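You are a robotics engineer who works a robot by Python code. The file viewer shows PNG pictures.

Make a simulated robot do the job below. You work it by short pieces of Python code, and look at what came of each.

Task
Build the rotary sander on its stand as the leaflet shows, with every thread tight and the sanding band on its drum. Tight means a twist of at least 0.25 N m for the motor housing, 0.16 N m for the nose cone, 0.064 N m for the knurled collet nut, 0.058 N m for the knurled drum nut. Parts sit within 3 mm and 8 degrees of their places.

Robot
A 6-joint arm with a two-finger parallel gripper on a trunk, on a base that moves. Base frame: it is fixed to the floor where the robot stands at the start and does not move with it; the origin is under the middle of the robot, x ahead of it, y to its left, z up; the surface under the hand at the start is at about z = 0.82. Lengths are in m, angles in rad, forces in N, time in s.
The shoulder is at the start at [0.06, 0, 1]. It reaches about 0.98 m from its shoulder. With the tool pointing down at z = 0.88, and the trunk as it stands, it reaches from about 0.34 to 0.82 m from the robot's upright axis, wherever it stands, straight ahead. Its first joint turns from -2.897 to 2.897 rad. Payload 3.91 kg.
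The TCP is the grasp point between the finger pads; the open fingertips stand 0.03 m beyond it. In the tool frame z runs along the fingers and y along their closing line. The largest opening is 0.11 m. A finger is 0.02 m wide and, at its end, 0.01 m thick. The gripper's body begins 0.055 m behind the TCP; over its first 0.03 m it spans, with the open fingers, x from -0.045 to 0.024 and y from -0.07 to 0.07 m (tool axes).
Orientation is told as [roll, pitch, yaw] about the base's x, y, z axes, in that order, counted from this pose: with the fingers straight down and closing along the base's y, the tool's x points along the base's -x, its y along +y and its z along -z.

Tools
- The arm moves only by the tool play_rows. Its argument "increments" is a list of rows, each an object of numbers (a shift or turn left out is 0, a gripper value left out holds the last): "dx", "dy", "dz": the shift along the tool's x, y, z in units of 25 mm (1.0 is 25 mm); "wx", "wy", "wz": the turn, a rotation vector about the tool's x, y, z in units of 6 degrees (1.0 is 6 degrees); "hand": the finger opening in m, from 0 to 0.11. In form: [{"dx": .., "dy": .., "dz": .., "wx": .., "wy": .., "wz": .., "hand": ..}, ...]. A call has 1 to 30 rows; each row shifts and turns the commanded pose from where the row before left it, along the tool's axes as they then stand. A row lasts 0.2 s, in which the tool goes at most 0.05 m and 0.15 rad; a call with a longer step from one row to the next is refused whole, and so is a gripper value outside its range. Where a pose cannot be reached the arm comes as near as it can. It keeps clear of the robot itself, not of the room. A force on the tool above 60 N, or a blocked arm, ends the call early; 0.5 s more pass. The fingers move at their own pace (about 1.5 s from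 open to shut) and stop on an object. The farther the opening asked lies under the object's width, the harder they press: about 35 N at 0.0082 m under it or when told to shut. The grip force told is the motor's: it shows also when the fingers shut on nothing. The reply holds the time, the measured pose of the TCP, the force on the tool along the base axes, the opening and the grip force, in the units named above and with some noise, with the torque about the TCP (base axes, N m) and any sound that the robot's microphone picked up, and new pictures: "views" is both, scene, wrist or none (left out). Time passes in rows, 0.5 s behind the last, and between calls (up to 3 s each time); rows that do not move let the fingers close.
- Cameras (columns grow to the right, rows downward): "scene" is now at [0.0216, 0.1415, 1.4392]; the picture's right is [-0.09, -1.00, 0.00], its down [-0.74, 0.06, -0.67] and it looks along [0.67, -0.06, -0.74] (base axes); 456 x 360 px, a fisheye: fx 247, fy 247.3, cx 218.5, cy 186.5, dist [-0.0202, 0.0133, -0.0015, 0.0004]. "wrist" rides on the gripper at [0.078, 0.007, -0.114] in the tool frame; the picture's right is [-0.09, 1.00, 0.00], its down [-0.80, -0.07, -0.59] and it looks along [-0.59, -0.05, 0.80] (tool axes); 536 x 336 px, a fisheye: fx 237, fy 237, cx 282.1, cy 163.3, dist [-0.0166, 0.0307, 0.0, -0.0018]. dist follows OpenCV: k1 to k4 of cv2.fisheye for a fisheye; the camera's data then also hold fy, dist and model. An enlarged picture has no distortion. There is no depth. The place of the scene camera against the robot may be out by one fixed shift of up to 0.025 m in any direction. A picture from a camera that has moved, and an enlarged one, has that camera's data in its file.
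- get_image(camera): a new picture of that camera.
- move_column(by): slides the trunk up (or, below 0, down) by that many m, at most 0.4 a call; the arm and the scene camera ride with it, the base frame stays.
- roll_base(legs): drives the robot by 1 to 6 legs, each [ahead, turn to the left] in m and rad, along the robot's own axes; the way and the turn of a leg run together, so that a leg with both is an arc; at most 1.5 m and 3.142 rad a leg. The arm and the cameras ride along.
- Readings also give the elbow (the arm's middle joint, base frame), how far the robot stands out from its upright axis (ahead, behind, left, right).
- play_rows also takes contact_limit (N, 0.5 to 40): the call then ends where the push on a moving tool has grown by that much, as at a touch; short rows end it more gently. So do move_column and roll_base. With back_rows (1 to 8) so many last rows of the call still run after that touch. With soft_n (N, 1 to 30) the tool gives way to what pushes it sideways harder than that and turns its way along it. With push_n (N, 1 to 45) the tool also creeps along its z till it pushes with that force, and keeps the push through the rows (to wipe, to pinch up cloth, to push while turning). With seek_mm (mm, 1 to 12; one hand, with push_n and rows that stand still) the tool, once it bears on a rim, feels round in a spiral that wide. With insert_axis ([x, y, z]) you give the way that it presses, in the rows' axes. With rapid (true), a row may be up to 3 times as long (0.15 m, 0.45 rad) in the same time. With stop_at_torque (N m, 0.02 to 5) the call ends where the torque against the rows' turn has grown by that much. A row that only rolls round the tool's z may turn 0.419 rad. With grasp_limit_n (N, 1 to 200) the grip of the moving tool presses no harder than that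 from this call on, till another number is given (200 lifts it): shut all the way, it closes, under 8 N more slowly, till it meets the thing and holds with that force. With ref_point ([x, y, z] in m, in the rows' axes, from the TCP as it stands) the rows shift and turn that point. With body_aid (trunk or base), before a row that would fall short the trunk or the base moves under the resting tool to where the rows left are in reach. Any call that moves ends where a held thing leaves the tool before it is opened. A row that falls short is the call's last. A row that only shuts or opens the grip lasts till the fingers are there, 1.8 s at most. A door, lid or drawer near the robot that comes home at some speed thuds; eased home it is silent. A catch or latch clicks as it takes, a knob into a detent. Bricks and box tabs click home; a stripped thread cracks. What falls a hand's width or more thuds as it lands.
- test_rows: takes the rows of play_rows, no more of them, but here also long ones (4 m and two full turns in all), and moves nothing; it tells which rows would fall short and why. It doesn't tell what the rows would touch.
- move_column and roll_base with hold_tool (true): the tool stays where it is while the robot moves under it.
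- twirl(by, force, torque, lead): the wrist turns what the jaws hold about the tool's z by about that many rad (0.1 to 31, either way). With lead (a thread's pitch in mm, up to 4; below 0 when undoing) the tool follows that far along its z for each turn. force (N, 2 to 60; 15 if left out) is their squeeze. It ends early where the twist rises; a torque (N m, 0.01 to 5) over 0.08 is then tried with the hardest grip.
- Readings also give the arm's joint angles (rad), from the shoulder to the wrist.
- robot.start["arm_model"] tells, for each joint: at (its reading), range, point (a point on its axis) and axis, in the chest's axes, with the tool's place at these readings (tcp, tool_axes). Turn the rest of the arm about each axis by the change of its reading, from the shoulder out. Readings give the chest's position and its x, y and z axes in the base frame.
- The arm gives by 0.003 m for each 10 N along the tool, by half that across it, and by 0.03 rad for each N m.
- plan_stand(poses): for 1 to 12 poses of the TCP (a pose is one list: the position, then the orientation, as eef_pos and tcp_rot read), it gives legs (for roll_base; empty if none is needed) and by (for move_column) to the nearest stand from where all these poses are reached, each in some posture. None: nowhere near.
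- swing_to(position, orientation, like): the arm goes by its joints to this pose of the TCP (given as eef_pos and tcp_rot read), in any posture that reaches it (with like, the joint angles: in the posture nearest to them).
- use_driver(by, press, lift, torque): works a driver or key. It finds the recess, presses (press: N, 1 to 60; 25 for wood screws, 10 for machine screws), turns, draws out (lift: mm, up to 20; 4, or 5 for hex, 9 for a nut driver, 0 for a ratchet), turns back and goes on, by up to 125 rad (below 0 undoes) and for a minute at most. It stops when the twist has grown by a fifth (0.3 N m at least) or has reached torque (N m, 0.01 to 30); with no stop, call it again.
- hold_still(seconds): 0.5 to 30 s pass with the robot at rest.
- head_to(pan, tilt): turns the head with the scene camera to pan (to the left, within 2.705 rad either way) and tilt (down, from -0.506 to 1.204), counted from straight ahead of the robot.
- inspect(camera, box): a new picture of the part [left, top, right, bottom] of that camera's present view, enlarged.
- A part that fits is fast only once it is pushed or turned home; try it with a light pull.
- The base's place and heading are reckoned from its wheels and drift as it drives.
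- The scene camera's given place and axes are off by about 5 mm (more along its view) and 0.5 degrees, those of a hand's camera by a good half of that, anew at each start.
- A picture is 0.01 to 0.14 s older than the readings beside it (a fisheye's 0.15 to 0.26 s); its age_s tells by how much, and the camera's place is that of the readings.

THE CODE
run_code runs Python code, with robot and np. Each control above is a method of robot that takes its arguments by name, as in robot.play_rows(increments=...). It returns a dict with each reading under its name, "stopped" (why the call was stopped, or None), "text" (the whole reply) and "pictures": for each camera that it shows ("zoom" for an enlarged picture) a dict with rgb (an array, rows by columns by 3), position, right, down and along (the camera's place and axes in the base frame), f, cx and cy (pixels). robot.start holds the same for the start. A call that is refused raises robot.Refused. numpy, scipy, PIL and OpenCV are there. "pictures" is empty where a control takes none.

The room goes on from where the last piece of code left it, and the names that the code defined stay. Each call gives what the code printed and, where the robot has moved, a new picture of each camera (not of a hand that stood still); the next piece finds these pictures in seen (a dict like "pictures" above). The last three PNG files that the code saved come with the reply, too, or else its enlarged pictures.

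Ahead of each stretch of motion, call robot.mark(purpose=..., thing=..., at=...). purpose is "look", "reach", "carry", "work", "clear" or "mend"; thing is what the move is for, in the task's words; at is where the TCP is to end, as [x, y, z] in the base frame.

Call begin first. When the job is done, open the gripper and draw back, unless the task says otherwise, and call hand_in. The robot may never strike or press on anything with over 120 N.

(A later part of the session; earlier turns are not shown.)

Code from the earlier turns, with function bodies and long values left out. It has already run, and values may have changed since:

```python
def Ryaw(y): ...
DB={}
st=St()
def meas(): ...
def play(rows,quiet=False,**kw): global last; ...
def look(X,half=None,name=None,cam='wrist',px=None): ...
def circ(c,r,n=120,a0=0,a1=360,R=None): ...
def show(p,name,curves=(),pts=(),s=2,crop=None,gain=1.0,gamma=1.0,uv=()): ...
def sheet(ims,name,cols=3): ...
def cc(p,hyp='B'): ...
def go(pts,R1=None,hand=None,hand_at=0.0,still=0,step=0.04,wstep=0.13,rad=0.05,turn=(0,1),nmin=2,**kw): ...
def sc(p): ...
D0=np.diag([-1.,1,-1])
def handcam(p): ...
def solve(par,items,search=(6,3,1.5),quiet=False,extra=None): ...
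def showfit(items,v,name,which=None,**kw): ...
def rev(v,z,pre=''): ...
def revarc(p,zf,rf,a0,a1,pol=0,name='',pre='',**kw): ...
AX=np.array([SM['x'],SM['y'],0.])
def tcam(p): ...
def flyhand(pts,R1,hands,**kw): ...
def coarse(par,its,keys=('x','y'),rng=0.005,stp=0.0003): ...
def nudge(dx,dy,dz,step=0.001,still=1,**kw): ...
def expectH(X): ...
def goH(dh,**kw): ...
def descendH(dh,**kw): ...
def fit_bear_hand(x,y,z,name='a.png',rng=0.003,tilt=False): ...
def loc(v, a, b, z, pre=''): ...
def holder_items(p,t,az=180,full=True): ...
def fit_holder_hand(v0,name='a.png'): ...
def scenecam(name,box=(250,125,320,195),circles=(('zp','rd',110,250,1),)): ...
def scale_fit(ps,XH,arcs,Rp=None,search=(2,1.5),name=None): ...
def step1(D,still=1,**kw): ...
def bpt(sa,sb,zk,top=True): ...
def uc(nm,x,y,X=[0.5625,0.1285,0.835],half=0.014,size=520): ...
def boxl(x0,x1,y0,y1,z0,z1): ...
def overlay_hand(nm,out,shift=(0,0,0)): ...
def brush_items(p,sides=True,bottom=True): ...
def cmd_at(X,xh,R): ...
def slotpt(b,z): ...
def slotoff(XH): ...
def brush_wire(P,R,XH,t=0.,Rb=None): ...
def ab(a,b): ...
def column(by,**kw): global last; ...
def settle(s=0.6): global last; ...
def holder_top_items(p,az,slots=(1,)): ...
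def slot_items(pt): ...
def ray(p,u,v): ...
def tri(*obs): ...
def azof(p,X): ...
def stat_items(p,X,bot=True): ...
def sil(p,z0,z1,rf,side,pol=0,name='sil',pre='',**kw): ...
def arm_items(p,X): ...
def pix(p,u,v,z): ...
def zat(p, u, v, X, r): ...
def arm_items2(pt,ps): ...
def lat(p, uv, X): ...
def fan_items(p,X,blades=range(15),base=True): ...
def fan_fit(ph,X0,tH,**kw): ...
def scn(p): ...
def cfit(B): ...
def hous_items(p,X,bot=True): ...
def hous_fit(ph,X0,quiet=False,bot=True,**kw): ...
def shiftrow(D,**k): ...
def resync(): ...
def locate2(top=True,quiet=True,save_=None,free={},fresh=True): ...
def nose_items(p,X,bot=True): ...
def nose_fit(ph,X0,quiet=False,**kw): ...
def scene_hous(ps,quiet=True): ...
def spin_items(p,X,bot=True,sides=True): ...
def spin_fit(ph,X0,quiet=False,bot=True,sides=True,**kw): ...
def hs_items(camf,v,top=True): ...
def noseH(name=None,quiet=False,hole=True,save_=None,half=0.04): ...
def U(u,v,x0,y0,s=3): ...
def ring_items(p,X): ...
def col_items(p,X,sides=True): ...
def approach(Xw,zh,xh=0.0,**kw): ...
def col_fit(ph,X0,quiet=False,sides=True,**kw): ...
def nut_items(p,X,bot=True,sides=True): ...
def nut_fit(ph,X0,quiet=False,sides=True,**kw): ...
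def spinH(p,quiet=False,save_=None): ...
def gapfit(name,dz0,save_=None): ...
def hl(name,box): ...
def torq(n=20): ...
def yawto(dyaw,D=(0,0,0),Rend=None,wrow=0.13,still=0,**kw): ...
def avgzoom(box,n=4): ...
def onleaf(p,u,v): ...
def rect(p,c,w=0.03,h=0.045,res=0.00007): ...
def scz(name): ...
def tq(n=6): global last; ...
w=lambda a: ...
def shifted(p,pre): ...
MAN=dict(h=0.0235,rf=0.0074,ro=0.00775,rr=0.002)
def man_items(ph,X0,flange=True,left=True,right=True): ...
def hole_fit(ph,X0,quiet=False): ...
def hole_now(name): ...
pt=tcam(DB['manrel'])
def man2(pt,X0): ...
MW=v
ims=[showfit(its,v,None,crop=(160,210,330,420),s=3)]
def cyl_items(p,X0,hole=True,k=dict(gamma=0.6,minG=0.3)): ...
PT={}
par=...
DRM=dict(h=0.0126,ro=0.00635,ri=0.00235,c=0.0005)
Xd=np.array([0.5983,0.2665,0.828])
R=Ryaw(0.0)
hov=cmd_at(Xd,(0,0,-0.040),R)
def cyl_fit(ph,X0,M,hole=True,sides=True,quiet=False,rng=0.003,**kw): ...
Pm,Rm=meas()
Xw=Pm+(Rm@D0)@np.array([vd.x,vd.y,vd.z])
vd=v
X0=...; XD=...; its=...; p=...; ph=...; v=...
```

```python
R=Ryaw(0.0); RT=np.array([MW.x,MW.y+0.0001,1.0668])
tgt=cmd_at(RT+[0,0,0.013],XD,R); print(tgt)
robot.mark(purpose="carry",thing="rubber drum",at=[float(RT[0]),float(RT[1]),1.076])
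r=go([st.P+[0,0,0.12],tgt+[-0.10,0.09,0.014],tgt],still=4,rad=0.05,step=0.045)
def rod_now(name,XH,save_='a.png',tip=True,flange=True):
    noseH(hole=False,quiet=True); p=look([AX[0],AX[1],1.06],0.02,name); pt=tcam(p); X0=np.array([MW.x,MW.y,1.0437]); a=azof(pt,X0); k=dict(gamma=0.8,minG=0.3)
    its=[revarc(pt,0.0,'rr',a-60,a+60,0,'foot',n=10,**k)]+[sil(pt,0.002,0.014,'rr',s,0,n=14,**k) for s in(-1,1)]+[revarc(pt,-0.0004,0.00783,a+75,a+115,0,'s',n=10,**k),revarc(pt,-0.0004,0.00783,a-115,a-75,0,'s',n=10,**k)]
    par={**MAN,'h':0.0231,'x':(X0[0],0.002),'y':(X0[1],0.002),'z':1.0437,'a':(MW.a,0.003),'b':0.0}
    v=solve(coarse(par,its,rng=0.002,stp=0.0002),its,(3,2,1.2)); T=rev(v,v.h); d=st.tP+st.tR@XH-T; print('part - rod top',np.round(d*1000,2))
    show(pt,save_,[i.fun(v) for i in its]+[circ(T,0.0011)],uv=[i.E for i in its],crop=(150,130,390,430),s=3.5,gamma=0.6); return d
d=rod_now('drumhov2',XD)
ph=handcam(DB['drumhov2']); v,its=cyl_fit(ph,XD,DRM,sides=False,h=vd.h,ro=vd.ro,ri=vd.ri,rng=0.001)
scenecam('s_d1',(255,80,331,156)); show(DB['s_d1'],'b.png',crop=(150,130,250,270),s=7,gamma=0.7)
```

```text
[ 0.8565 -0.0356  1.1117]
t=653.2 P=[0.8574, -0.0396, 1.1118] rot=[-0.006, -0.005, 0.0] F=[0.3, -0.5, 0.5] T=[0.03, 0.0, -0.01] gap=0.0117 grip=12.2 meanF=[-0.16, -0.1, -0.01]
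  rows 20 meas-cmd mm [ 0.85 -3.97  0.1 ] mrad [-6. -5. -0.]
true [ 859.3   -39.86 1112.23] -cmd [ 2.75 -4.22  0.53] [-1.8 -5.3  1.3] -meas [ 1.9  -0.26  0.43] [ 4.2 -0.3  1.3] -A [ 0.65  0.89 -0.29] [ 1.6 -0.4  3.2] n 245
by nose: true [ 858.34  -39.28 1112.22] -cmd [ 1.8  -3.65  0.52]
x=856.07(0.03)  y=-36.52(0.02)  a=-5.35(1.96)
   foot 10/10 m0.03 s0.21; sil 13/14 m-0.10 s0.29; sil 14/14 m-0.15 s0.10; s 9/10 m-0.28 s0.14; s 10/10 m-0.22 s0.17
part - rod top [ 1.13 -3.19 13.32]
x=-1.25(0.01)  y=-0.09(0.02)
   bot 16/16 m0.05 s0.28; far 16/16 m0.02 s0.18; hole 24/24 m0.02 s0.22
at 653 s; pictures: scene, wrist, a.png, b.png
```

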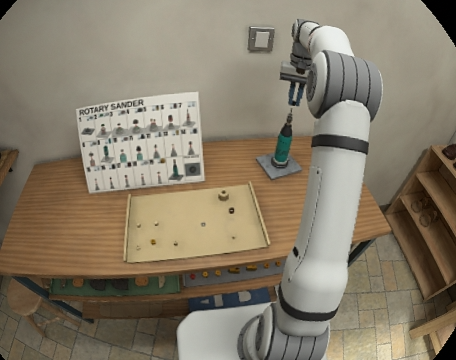

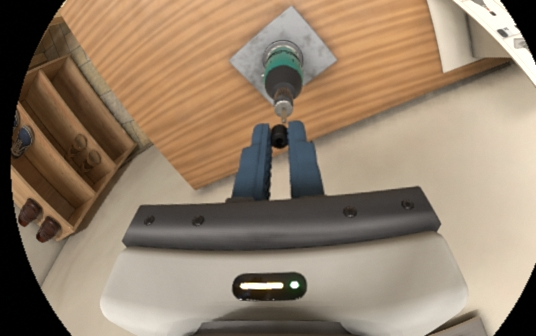

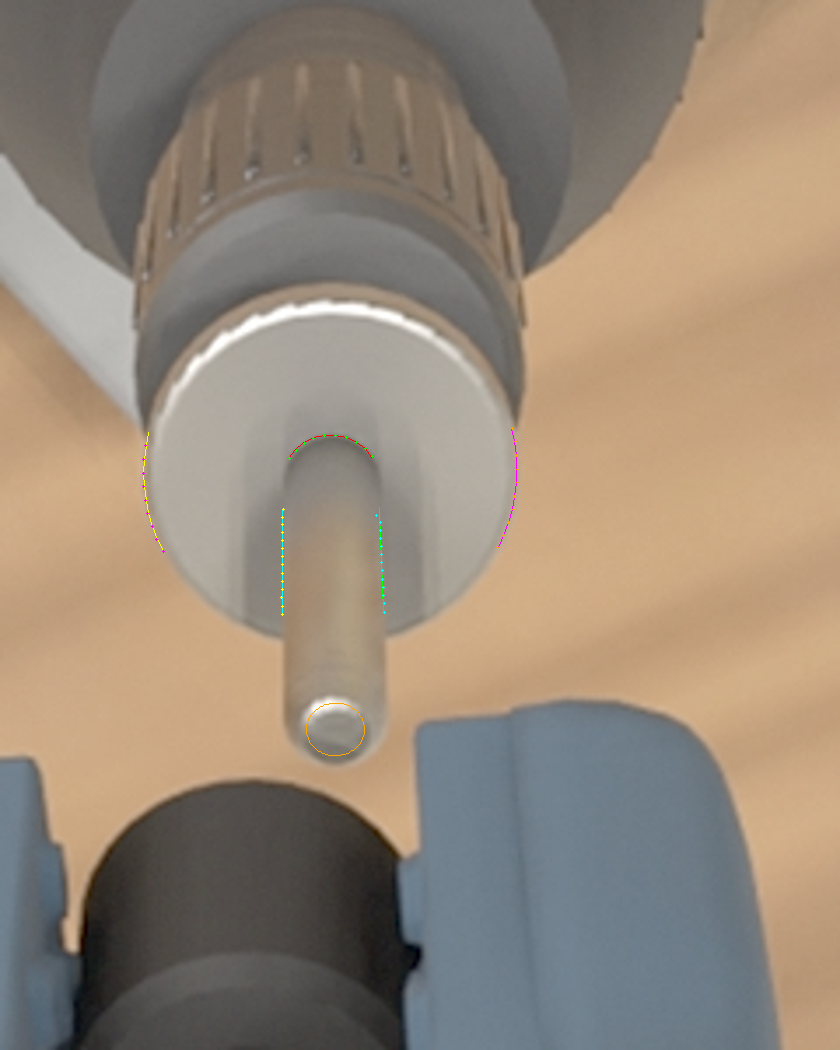

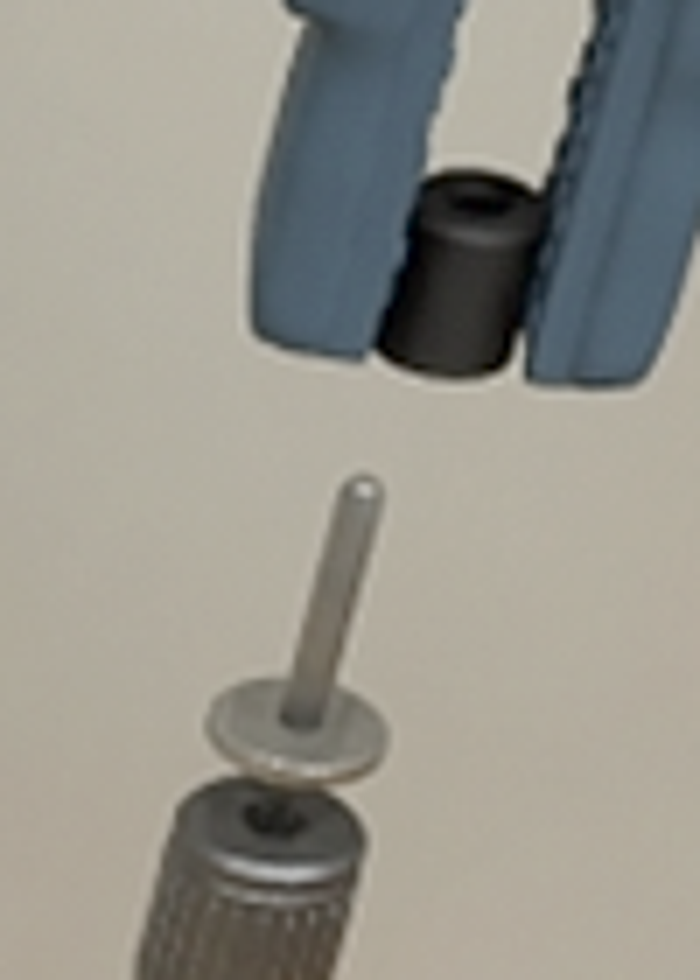

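```python
r=nudge(-0.0007,0.0015,-0.0100,step=0.003,still=3)
d=rod_now('drumhov3',XD)
scenecam('s_d2',(255,80,331,156)); show(DB['s_d2'],'b.png',crop=(150,130,250,270),s=7,gamma=0.7)
```

```text
t=655.1 P=[0.858, -0.0373, 1.1003] rot=[-0.006, -0.005, 0.0] F=[0.0, 0.1, -0.5] T=[0.01, 0.05, -0.01] gap=0.0117 grip=11.9 meanF=[-0.43, 0.11, -0.17]
  rows 9 meas-cmd mm [ 2.15 -3.17 -1.4 ] mrad [-6. -5. -0.]
true [ 858.81  -37.56 1099.85] -cmd [ 2.97 -3.42 -1.85] [-1.3 -4.9  1.2] -meas [ 0.81 -0.26 -0.45] [4.7 0.1 1.2] -A [0.08 1.03 0.96] [ 2.8 -0.3  1.6] n 235
by nose: true [ 857.85  -36.83 1099.83] -cmd [ 2.   -2.7  -1.87]
x=856.16(0.03)  y=-36.52(0.02)  a=-6.33(2.43)
   foot 10/10 m0.09 s0.24; sil 14/14 m-0.22 s0.16; sil 14/14 m-0.24 s0.20; s 10/10 m-0.27 s0.24; s 10/10 m-0.04 s0.31
part - rod top [ 0.55 -0.76  0.93]
at 655 s; pictures: scene, wrist, a.png, b.png
```

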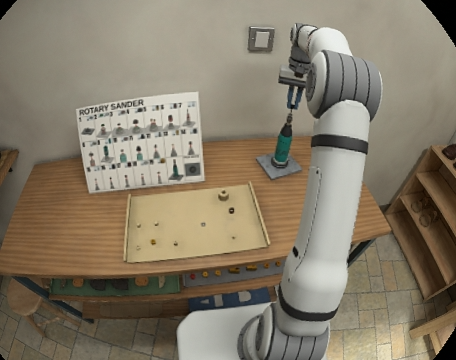

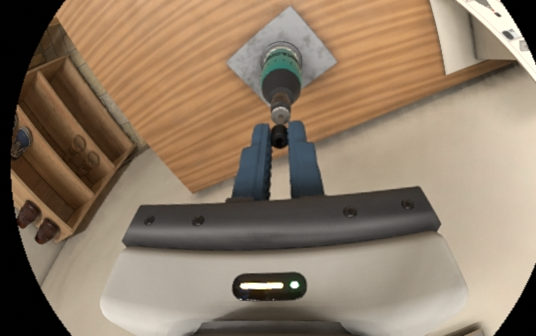

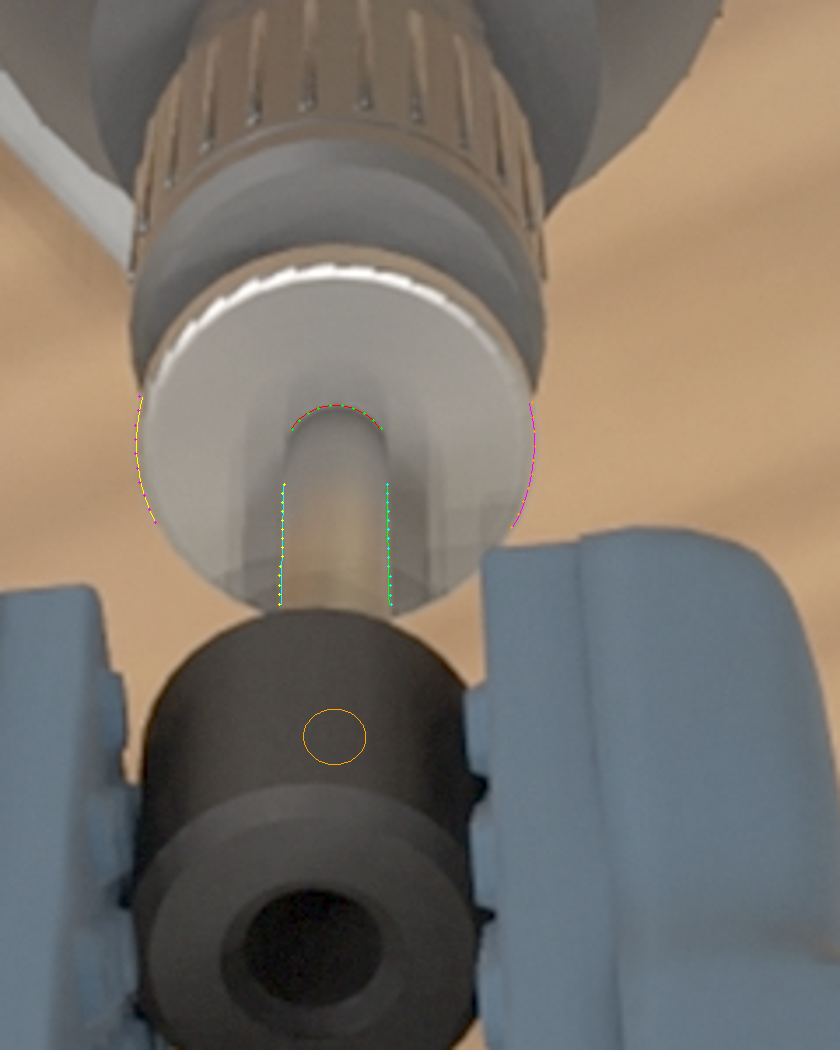

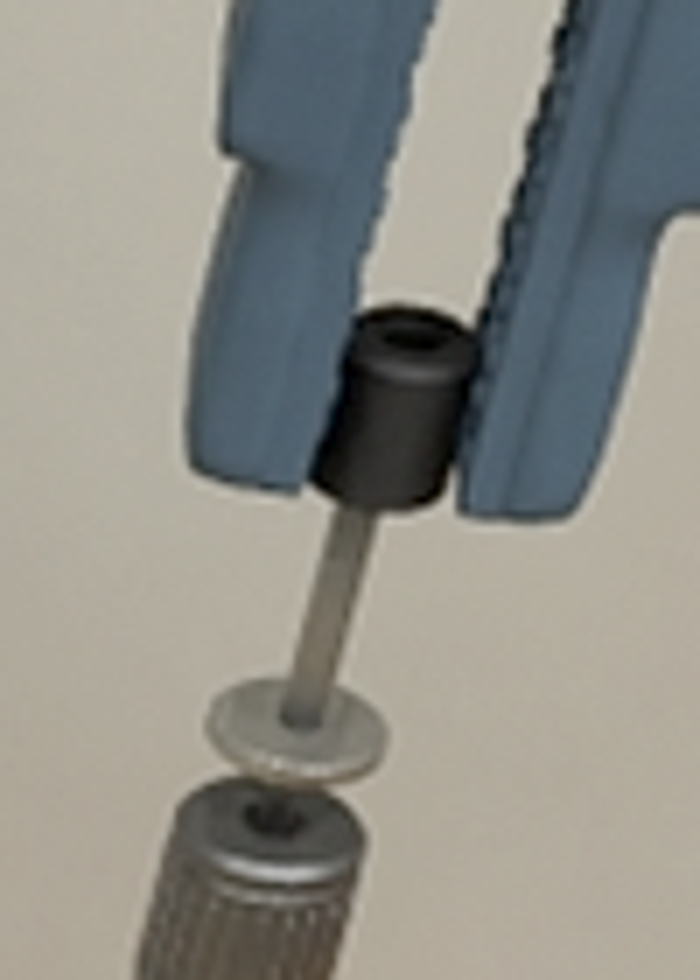

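```python
z0=meas()[0][2]
P1=st.P+[-0.0004,0.0005,0]
r=go([P1+[0,0,-0.0008],P1+[0,0,-0.028]],step=0.002,rad=0.0005,still=1,contact_limit=4)
print('sank',(z0-meas()[0][2])*1000)
scenecam('s_d3',(255,80,331,156)); show(DB['s_d3'],'b.png',crop=(150,130,250,270),s=7,gamma=0.7)
p=look([AX[0],AX[1],1.05],0.02,'drumin'); show(p,'a.png',gamma=0.6)
```

```text
t=658.8 P=[0.8573, -0.0366, 1.0764] rot=[-0.006, -0.005, 0.0] F=[-0.5, -1.3, 1.2] T=[0.02, 0.03, -0.02] gap=0.0117 grip=12.4 STOP:stopped in row 16: the force on the tool changed by as much as was asked; the commanded pose now lies on the row's line, as far along as the tool got
  rows 19 meas-cmd mm [ 1.85 -2.97  0.  ] mrad [-6. -5. -0.]
sank 23.900000000000034
at 659 s; pictures: scene, wrist, b.png, a.png
```

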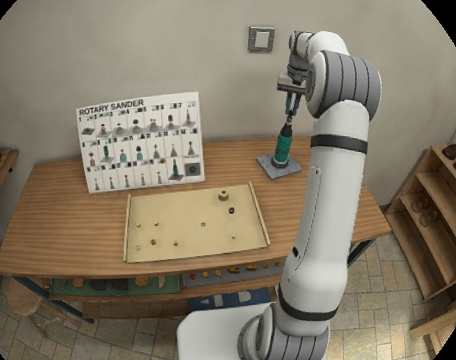

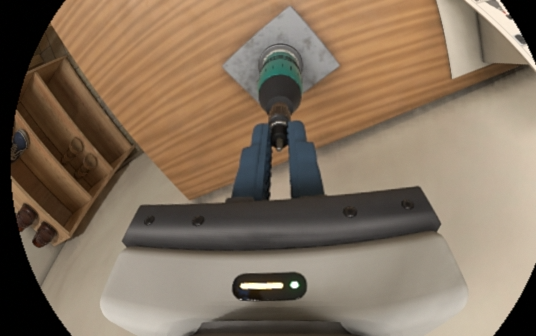

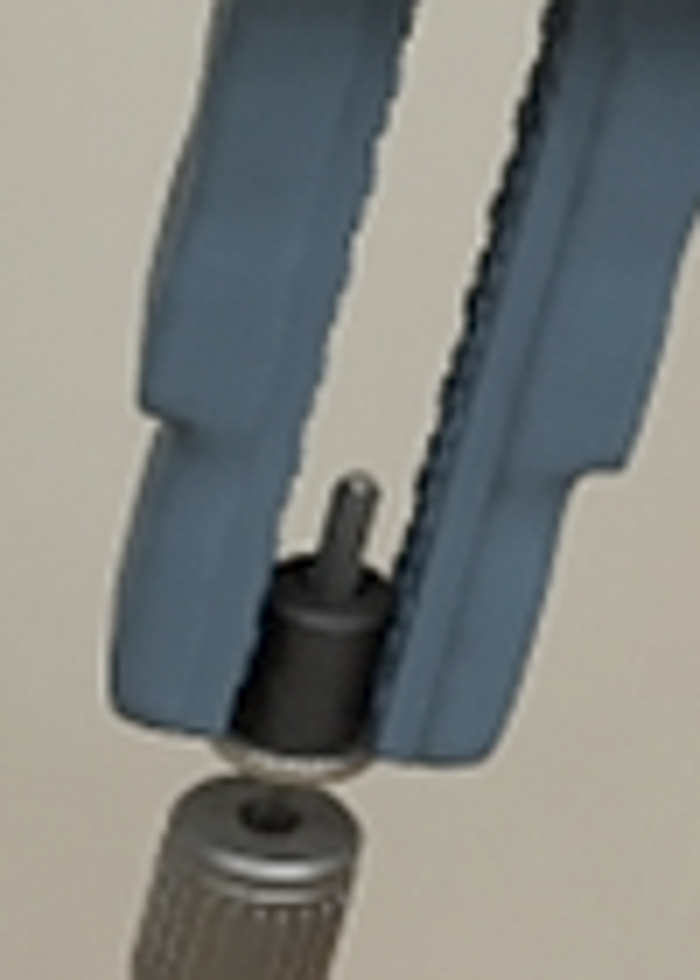

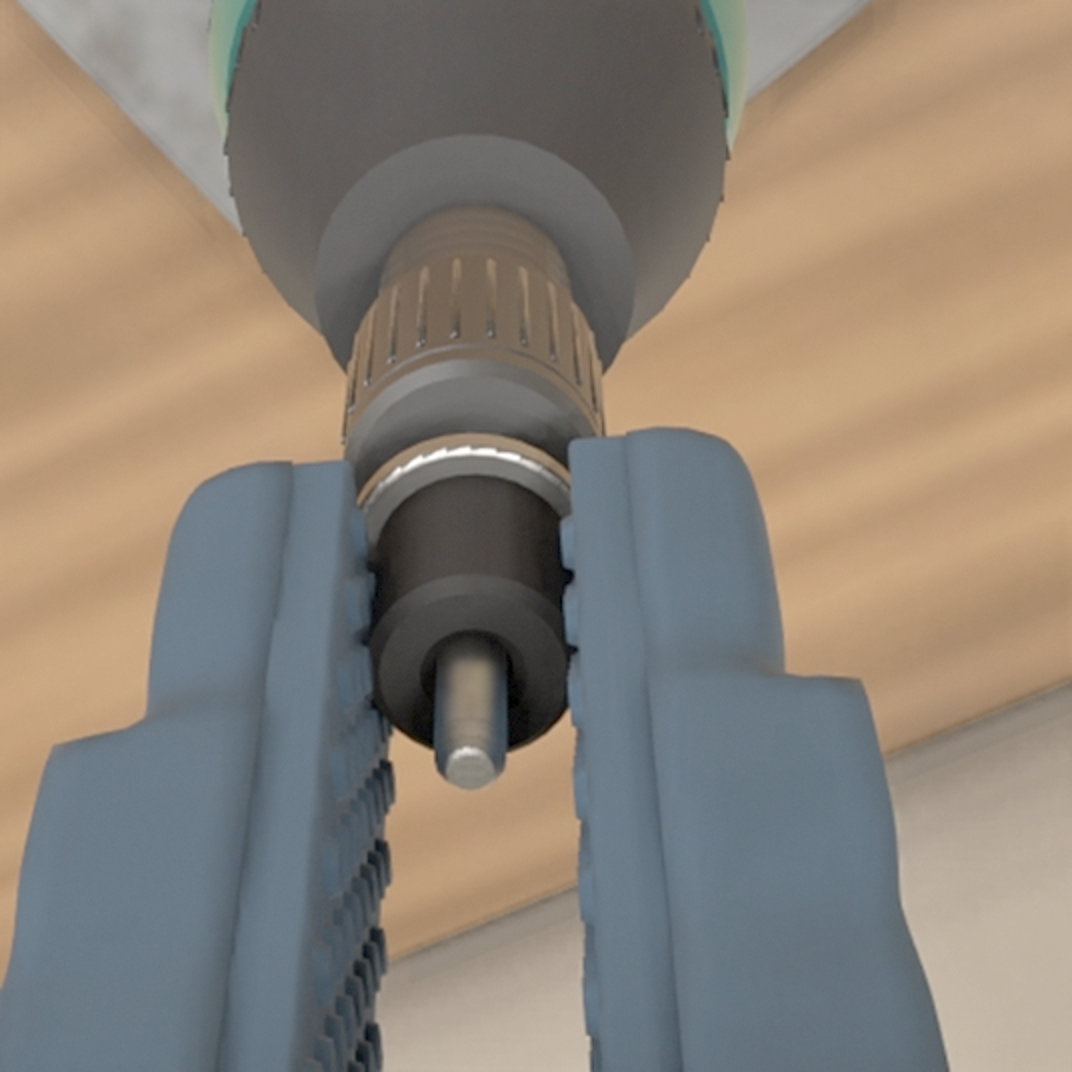

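```python
robot.mark(purpose="clear",thing="rubber drum",at=[0.857,-0.0366,1.12])
r=play([{'hand':0.03},shiftrow([0,0,0.004])],quiet=True); st.P=st.P+[0,0,0.004]
BND=dict(h=0.0125,ro=0.0077,ri=0.0065,c=0.0001)
Xb=np.array([0.5995,0.0945,0.828]); R=Ryaw(0.0)
hov=cmd_at(Xb,(0,0,-0.040),R)+[-0.001,0.0015,0]; print(hov)
robot.mark(purpose="reach",thing="sanding band",at=[float(x) for x in hov])
r=flyhand([st.P+[0,0,0.045],st.P+[-0.10,0.045,0.045],hov+[0.01,-0.01,0.11],hov+[0,0,0.045],hov],R,[(0.25,0.036)],still=4,rad=0.03,step=0.045)
p=look(Xb+[0,0,0.006],0.02,'bandhov'); ph=handcam(p); X0=expectH(Xb); print(X0*1000)
v,its=cyl_fit(ph,X0,BND,h=(0.0125,0.0005),ro=(0.0077,0.0003),ri=(0.0065,0.0003)); showfit(its,v,'a.png',gamma=0.6); vb=v
scenecam('s_d4',(255,80,331,156)); show(DB['s_d4'],'b.png',crop=(150,130,250,270),s=7,gamma=0.7)
```

```text
[0.5975 0.0967 0.8678]
t=663.9 P=[0.6023, 0.0924, 0.868] rot=[-0.006, -0.005, 0.0] F=[0.2, 0.0, -0.3] T=[-0.02, 0.01, 0.01] gap=0.0363 grip=0.0 meanF=[-0.06, -0.2, 0.04]
  rows 18 meas-cmd [ 4.8 -4.3  0.2]
[ -3.       2.3399 -39.9722]
h=12.50(0.09)  ro=7.84(0.02)  ri=6.55(0.03)  x=-0.97(0.03)  y=0.66(0.02)
   bot 16/16 m-0.00 s0.11; far 14/16 m0.21 s0.42; sil 8/8 m-0.18 s0.32; sil 7/8 m-0.14 s0.47; hole 21/24 m-0.03 s0.51
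at 664 s; pictures: scene, wrist, a.png, b.png
```

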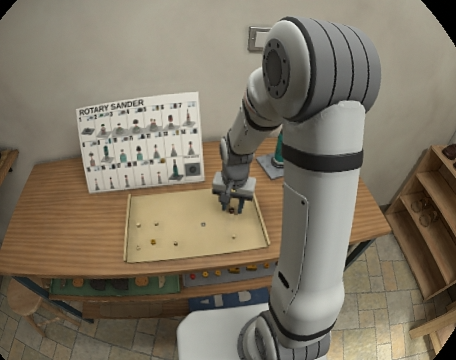

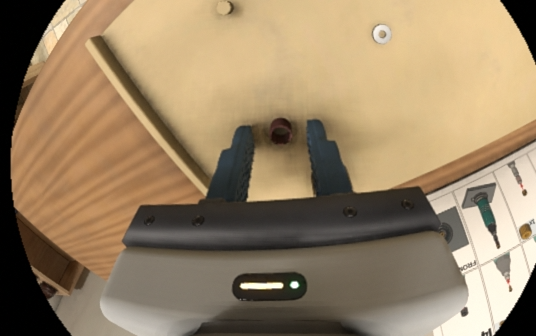

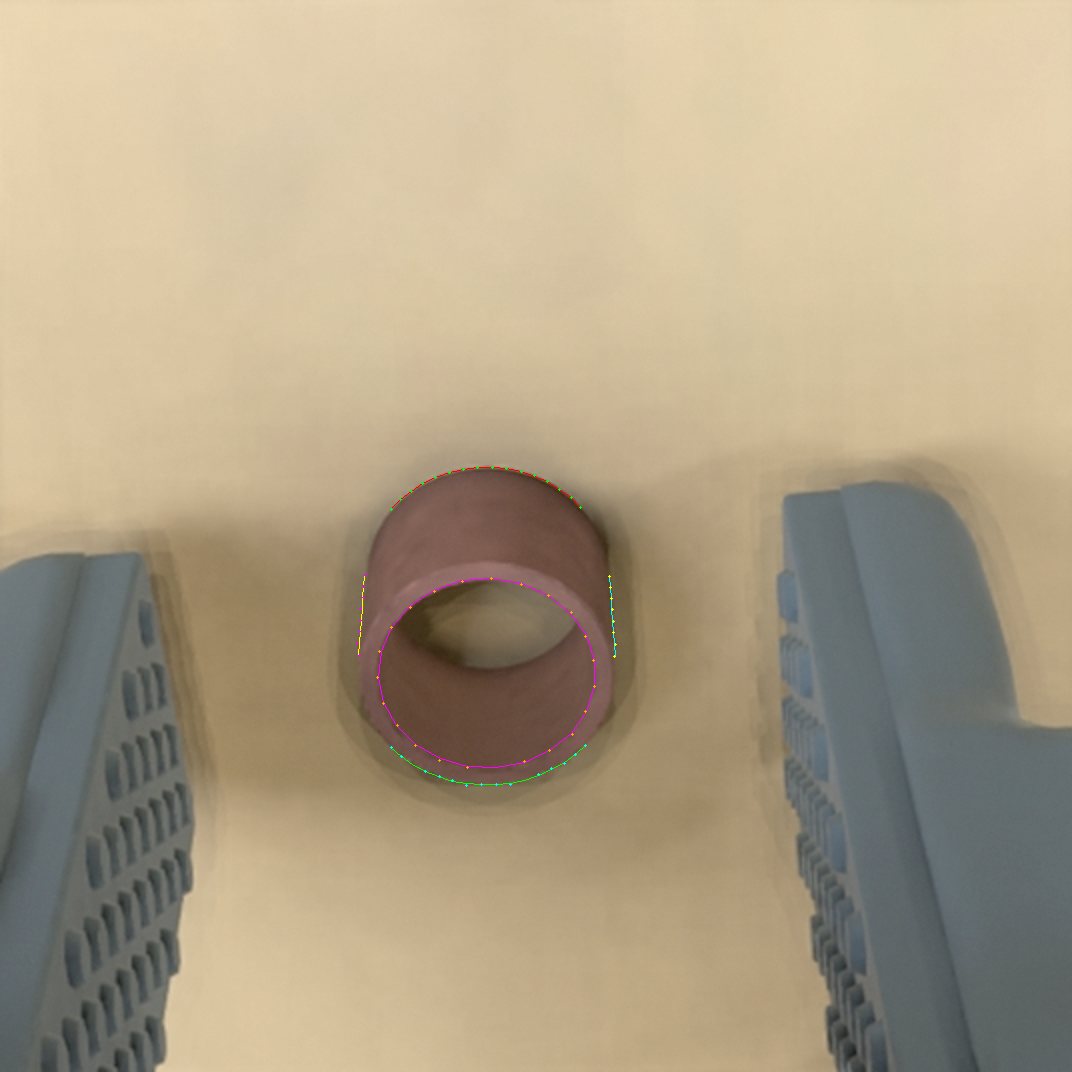

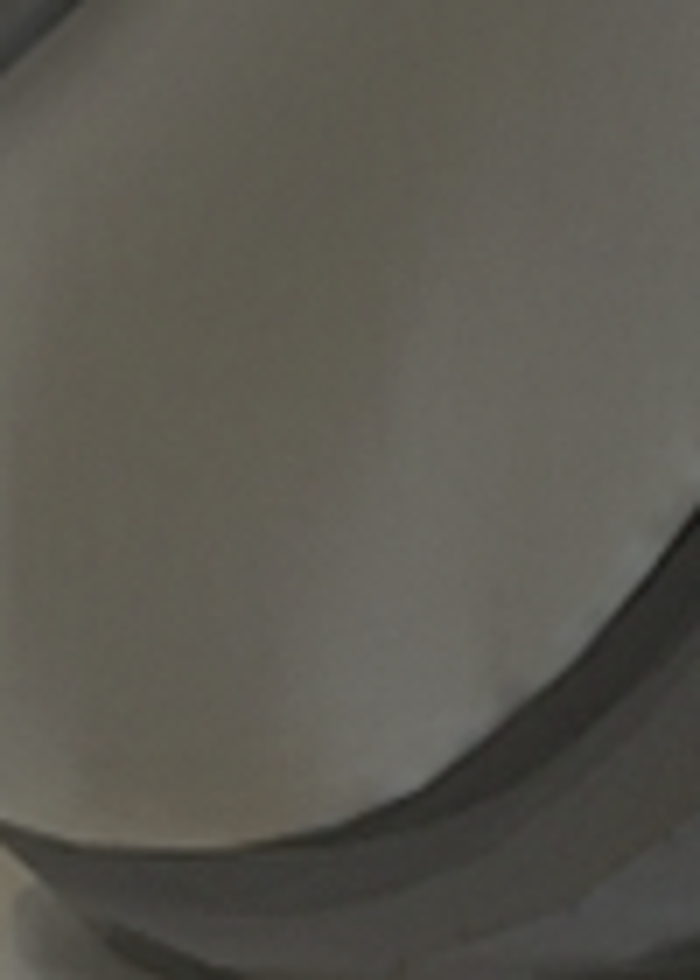

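```python
Pm,Rm=meas(); Xw=Pm+(Rm@D0)@np.array([vb.x,vb.y,vb.z]); print(Xw)
r=descendH([0.0004,-0.0001,-0.0065],step=0.003,still=3)
p=look(Xb+[0,0,0.006],0.02,'bandlow'); ph=handcam(p); X0=expectH(Xw); print(X0*1000)
v,its=cyl_fit(ph,X0,BND,h=(0.0125,0.0005),ro=(0.0077,0.0003),ri=(0.0065,0.0003)); showfit(its,v,'a.png',gamma=0.6); vb=v
if abs(v.y)<0.0016 and abs(v.x)<0.003 and -0.0345<v.z:
    r=play([{'hand':0.0},{'dx':0.0},{'dx':0.0},{'dx':0.0}],grasp_limit_n=12)
    p=look(Xb+[0,0,0.006],0.02,'bandhold'); ph=handcam(p); X0=expectH(Xw); X0[1]=0
    v,its=cyl_fit(ph,X0,BND,sides=False,h=vb.h,ro=vb.ro,ri=vb.ri); showfit(its,v,'b.png',gamma=0.5); XB=np.array([v.x,v.y,v.z]); print(XB*1000)
```

```text
[0.6015 0.0928 0.828 ]
t=665.4 P=[0.6, 0.0926, 0.8611] rot=[-0.006, -0.005, 0.0] F=[0.0, -0.5, -0.6] T=[0.0, 0.03, -0.01] gap=0.0363 grip=0.0 meanF=[-0.05, -0.1, -0.34]
  rows 7 meas-cmd mm [ 2.1 -4.  -0.2] mrad [-6. -5. -0.]
[  1.3637   0.4211 -33.0851]
h=12.30(0.10)  ro=7.79(0.03)  ri=6.50(0.02)  x=-0.11(0.04)  y=0.33(0.02)
   bot 16/16 m0.01 s0.14; far 16/16 m0.07 s0.42; sil 8/8 m-0.30 s0.37; sil 8/8 m-0.11 s0.54; hole 20/24 m-0.07 s0.53
t=668.0 P=[0.5995, 0.0936, 0.8608] rot=[-0.008, -0.005, 0.0] F=[0.7, 0.6, 0.5] T=[0.01, -0.03, 0.0] gap=0.0148 grip=10.0 meanF=[0.1, -0.02, -0.11]
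x=1.05(0.02)  y=-0.08(0.03)
   bot 9/16 m-0.98 s0.04; far 16/16 m-0.01 s0.13; hole 21/24 m0.00 s0.55
[  1.0536  -0.0815 -32.7947]
at 668 s; pictures: scene, wrist, a.png, b.png
```

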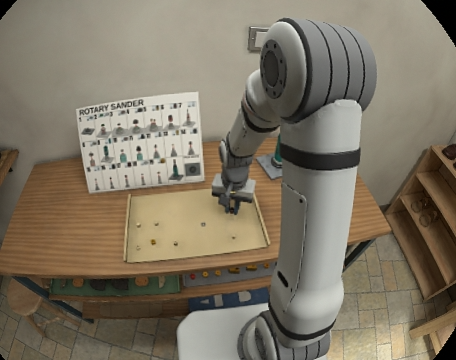

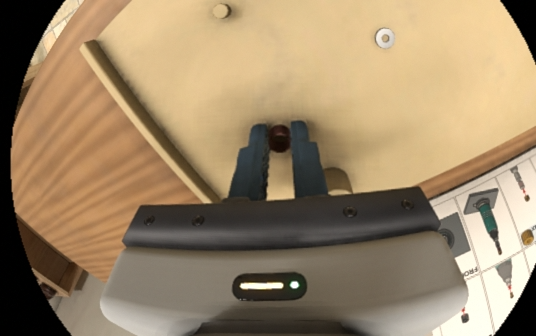

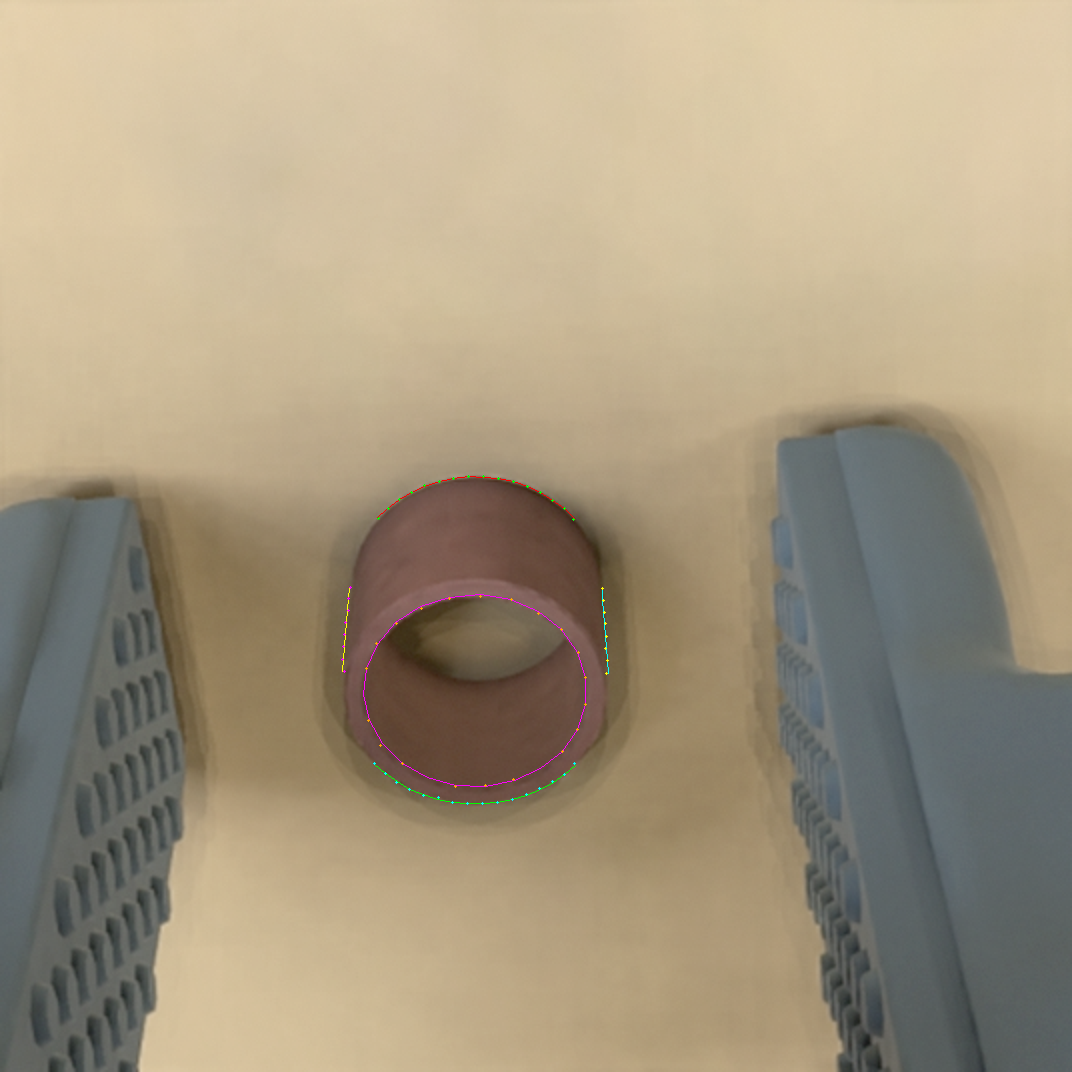

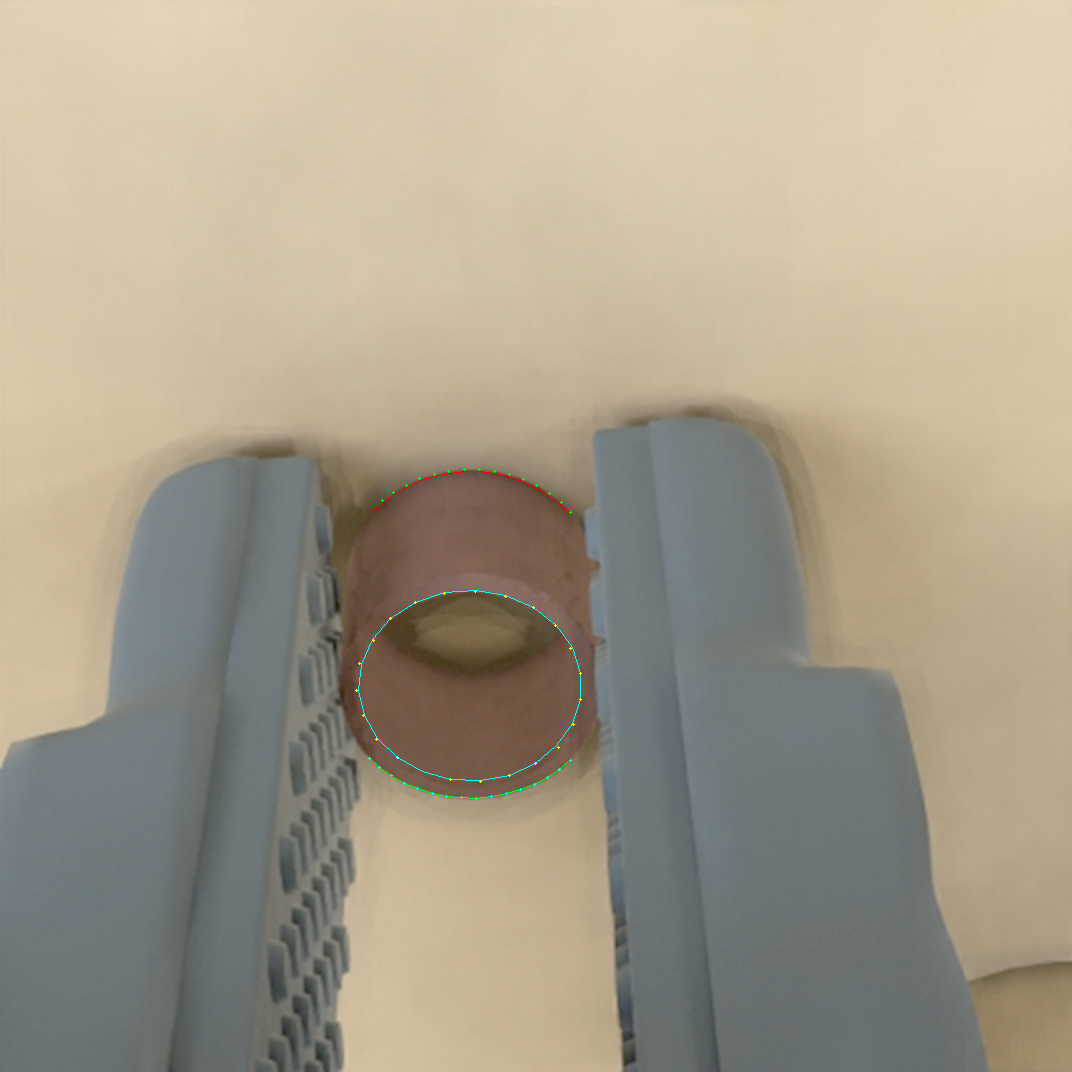

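```python
R=Ryaw(0.0)
tgt=cmd_at(RT+[0,0,0.009],XB,R)+[-0.0008,0.002,0]; print(tgt)
robot.mark(purpose="carry",thing="sanding band",at=[float(RT[0]),float(RT[1]),1.077])
r=go([st.P+[0,0,0.13],tgt+[-0.10,0.05,0.016],tgt],still=4,rad=0.05,step=0.045)
def drum_now(name,XH,save_='a.png',ztop=0.0126):
    noseH(hole=False,quiet=True); p=look([AX[0],AX[1],1.06],0.02,name); pt=tcam(p); X0=np.array([MW.x,MW.y,1.0437]); a=azof(pt,X0); k=dict(gamma=0.5,minG=0.3)
    its=[revarc(pt,0.0005,'ro',a-55,a+55,1,'bot',n=18,**k)]+[sil(pt,0.001,0.010,'ro',s,1,n=10,**k) for s in(-1,1)]
    par={'ro':0.00635,'x':(X0[0],0.002),'y':(X0[1],0.002),'z':1.0437,'a':MW.a,'b':0.0}
    v=solve(coarse(par,its,rng=0.002,stp=0.0002),its,(3,2,1.2)); T=rev(v,ztop); d=st.tP+st.tR@XH-T; print('part - drum top',np.round(d*1000,2))
    show(pt,save_,[i.fun(v) for i in its]+[circ(T,0.0057)],uv=[i.E for i in its],crop=(150,130,390,430),s=3.5,gamma=0.6); return d,T
d,DT=drum_now('bandhov2',XB)
ph=handcam(DB['bandhov2']); v,its=cyl_fit(ph,XB,BND,sides=False,h=(0.0124,0.0005),ro=(0.0077,0.0003),ri=(0.0065,0.0003),rng=0.001)
scenecam('s_d5',(255,80,331,156)); show(DB['s_d5'],'b.png',crop=(150,130,250,270),s=7,gamma=0.7)
```

```text
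[ 0.8534 -0.0337  1.1084]
t=671.7 P=[0.8535, -0.0381, 1.1085] rot=[-0.008, -0.005, 0.0] F=[0.0, 0.4, 0.5] T=[0.01, -0.02, 0.0] gap=0.0148 grip=9.9 meanF=[0.04, -0.3, -0.32]
  rows 18 meas-cmd mm [ 0.11 -4.44  0.11] mrad [-8. -5. -0.]
true [ 854.97  -37.1  1109.03] -cmd [ 1.58 -3.44  0.64] [-1.8 -5.   1.4] -meas [1.47 1.   0.53] [6.2 0.  1.5] -A [-0.19  0.77  1.17] [ 3.  -0.8  3. ] n 235
by nose: true [ 854.03  -36.16 1109.  ] -cmd [ 0.65 -2.5   0.61]
x=856.39(0.02)  y=-36.41(0.03)
   bot 18/18 m-0.00 s0.18; sil 9/10 m0.88 s0.25; sil 10/10 m0.63 s0.18
part - drum top [-1.14 -0.15 19.92]
h=12.90(0.10)  ro=7.67(0.03)  ri=6.48(0.02)  x=0.80(0.04)  y=-0.04(0.02)
   bot 16/16 m-0.01 s0.21; far 16/16 m-0.01 s0.11; hole 22/24 m0.01 s0.30
at 672 s; pictures: scene, wrist, a.png, b.png
```

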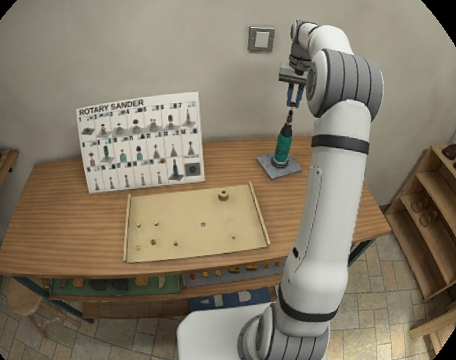

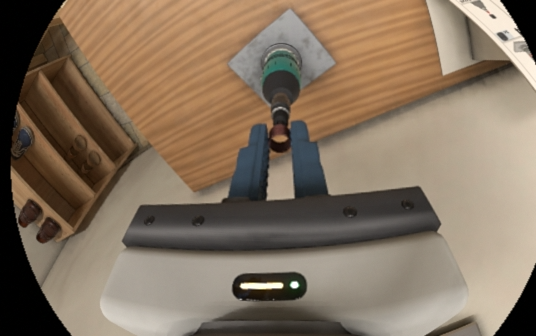

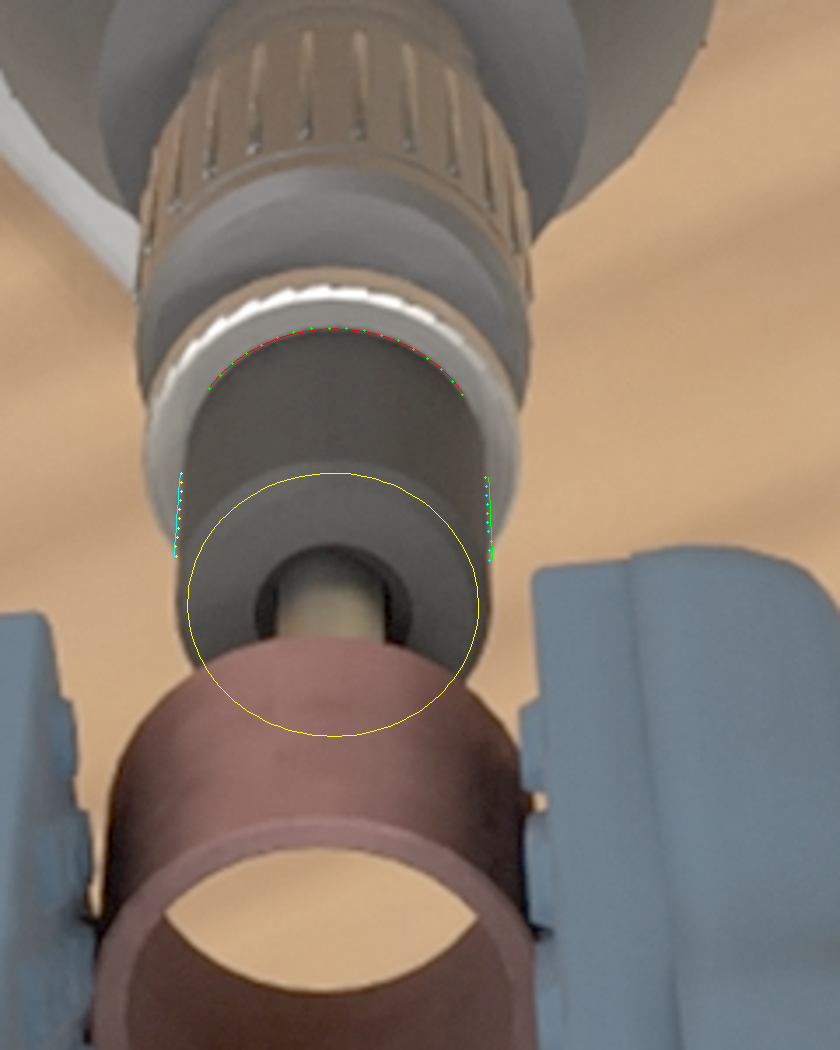

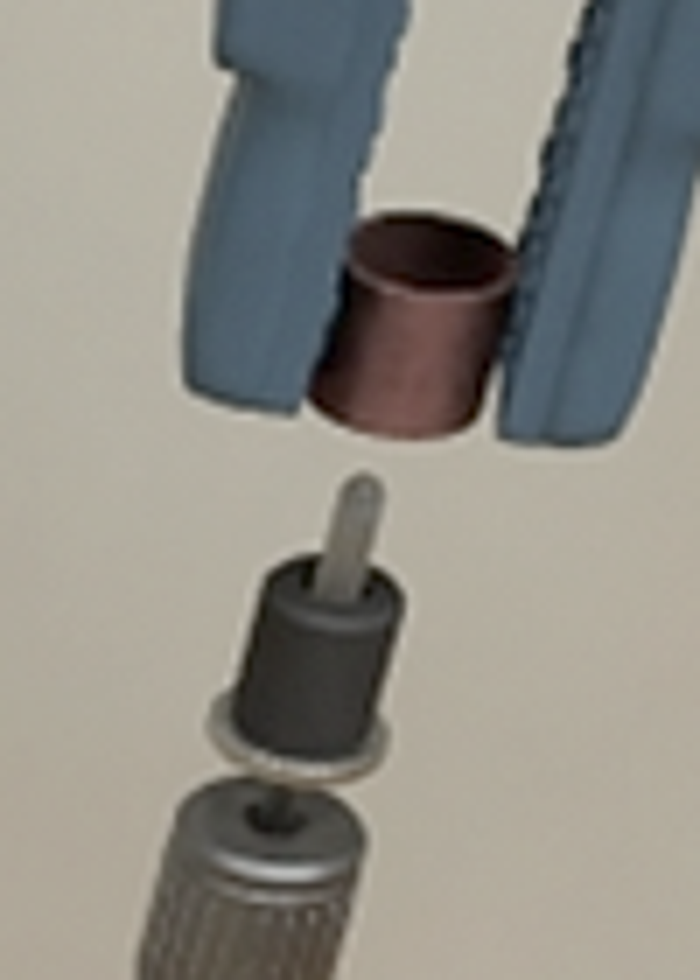

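```python
XB=np.array([0.0008,-0.00005,XB[2]])
r=nudge(0.0001,0.0,-0.0155,step=0.004,still=3)
def drum_now(name,XH,save_='a.png',ztop=0.0126,zs=0.005):
    noseH(hole=False,quiet=True); p=look([AX[0],AX[1],1.06],0.02,name); pt=tcam(p); X0=np.array([MW.x,MW.y,1.0437]); a=azof(pt,X0); k=dict(gamma=0.5,minG=0.3)
    its=[revarc(pt,0.0005,'ro',a-65,a+65,1,'bot',n=24,**k)]
    par={'ro':0.00623,'x':(X0[0],0.002),'y':(X0[1],0.002),'z':1.0437,'a':MW.a,'b':0.0}
    v=solve(coarse(par,its,rng=0.0012,stp=0.0002),its,(3,2,1.2)); T=rev(v,ztop); d=st.tP+st.tR@XH-T; print('part - drum top',np.round(d*1000,2))
    show(pt,save_,[i.fun(v) for i in its]+[circ(T,0.0057)],uv=[i.E for i in its],crop=(150,130,390,430),s=3.5,gamma=0.6); return d,T
d,DT=drum_now('bandhov3',XB)
scenecam('s_d6',(255,80,331,156)); show(DB['s_d6'],'b.png',crop=(150,130,250,270),s=7,gamma=0.7)
```

```text
t=673.8 P=[0.8539, -0.0375, 1.0933] rot=[-0.008, -0.005, 0.0] F=[0.0, -0.7, 0.1] T=[0.0, -0.01, -0.01] gap=0.0148 grip=10.5 meanF=[0.12, -0.02, 0.12]
  rows 10 meas-cmd mm [ 0.41 -3.84  0.41] mrad [-8. -5. -0.]
true [ 855.51  -36.4  1094.21] -cmd [ 2.02 -2.75  1.32] [-2.7 -4.6  1.3] -meas [1.61 1.1  0.91] [5.3 0.4 1.3] -A [ 1.14  0.9  -0.  ] [ 2.2 -2.2  1.9] n 229
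by nose: true [ 854.55  -35.71 1094.2 ] -cmd [ 1.06 -2.06  1.3 ]
x=856.32(0.02)  y=-36.40(0.03)
   bot 23/24 m0.01 s0.08
part - drum top [-0.81  0.3   5.11]
at 674 s; pictures: scene, wrist, a.png, b.png
```

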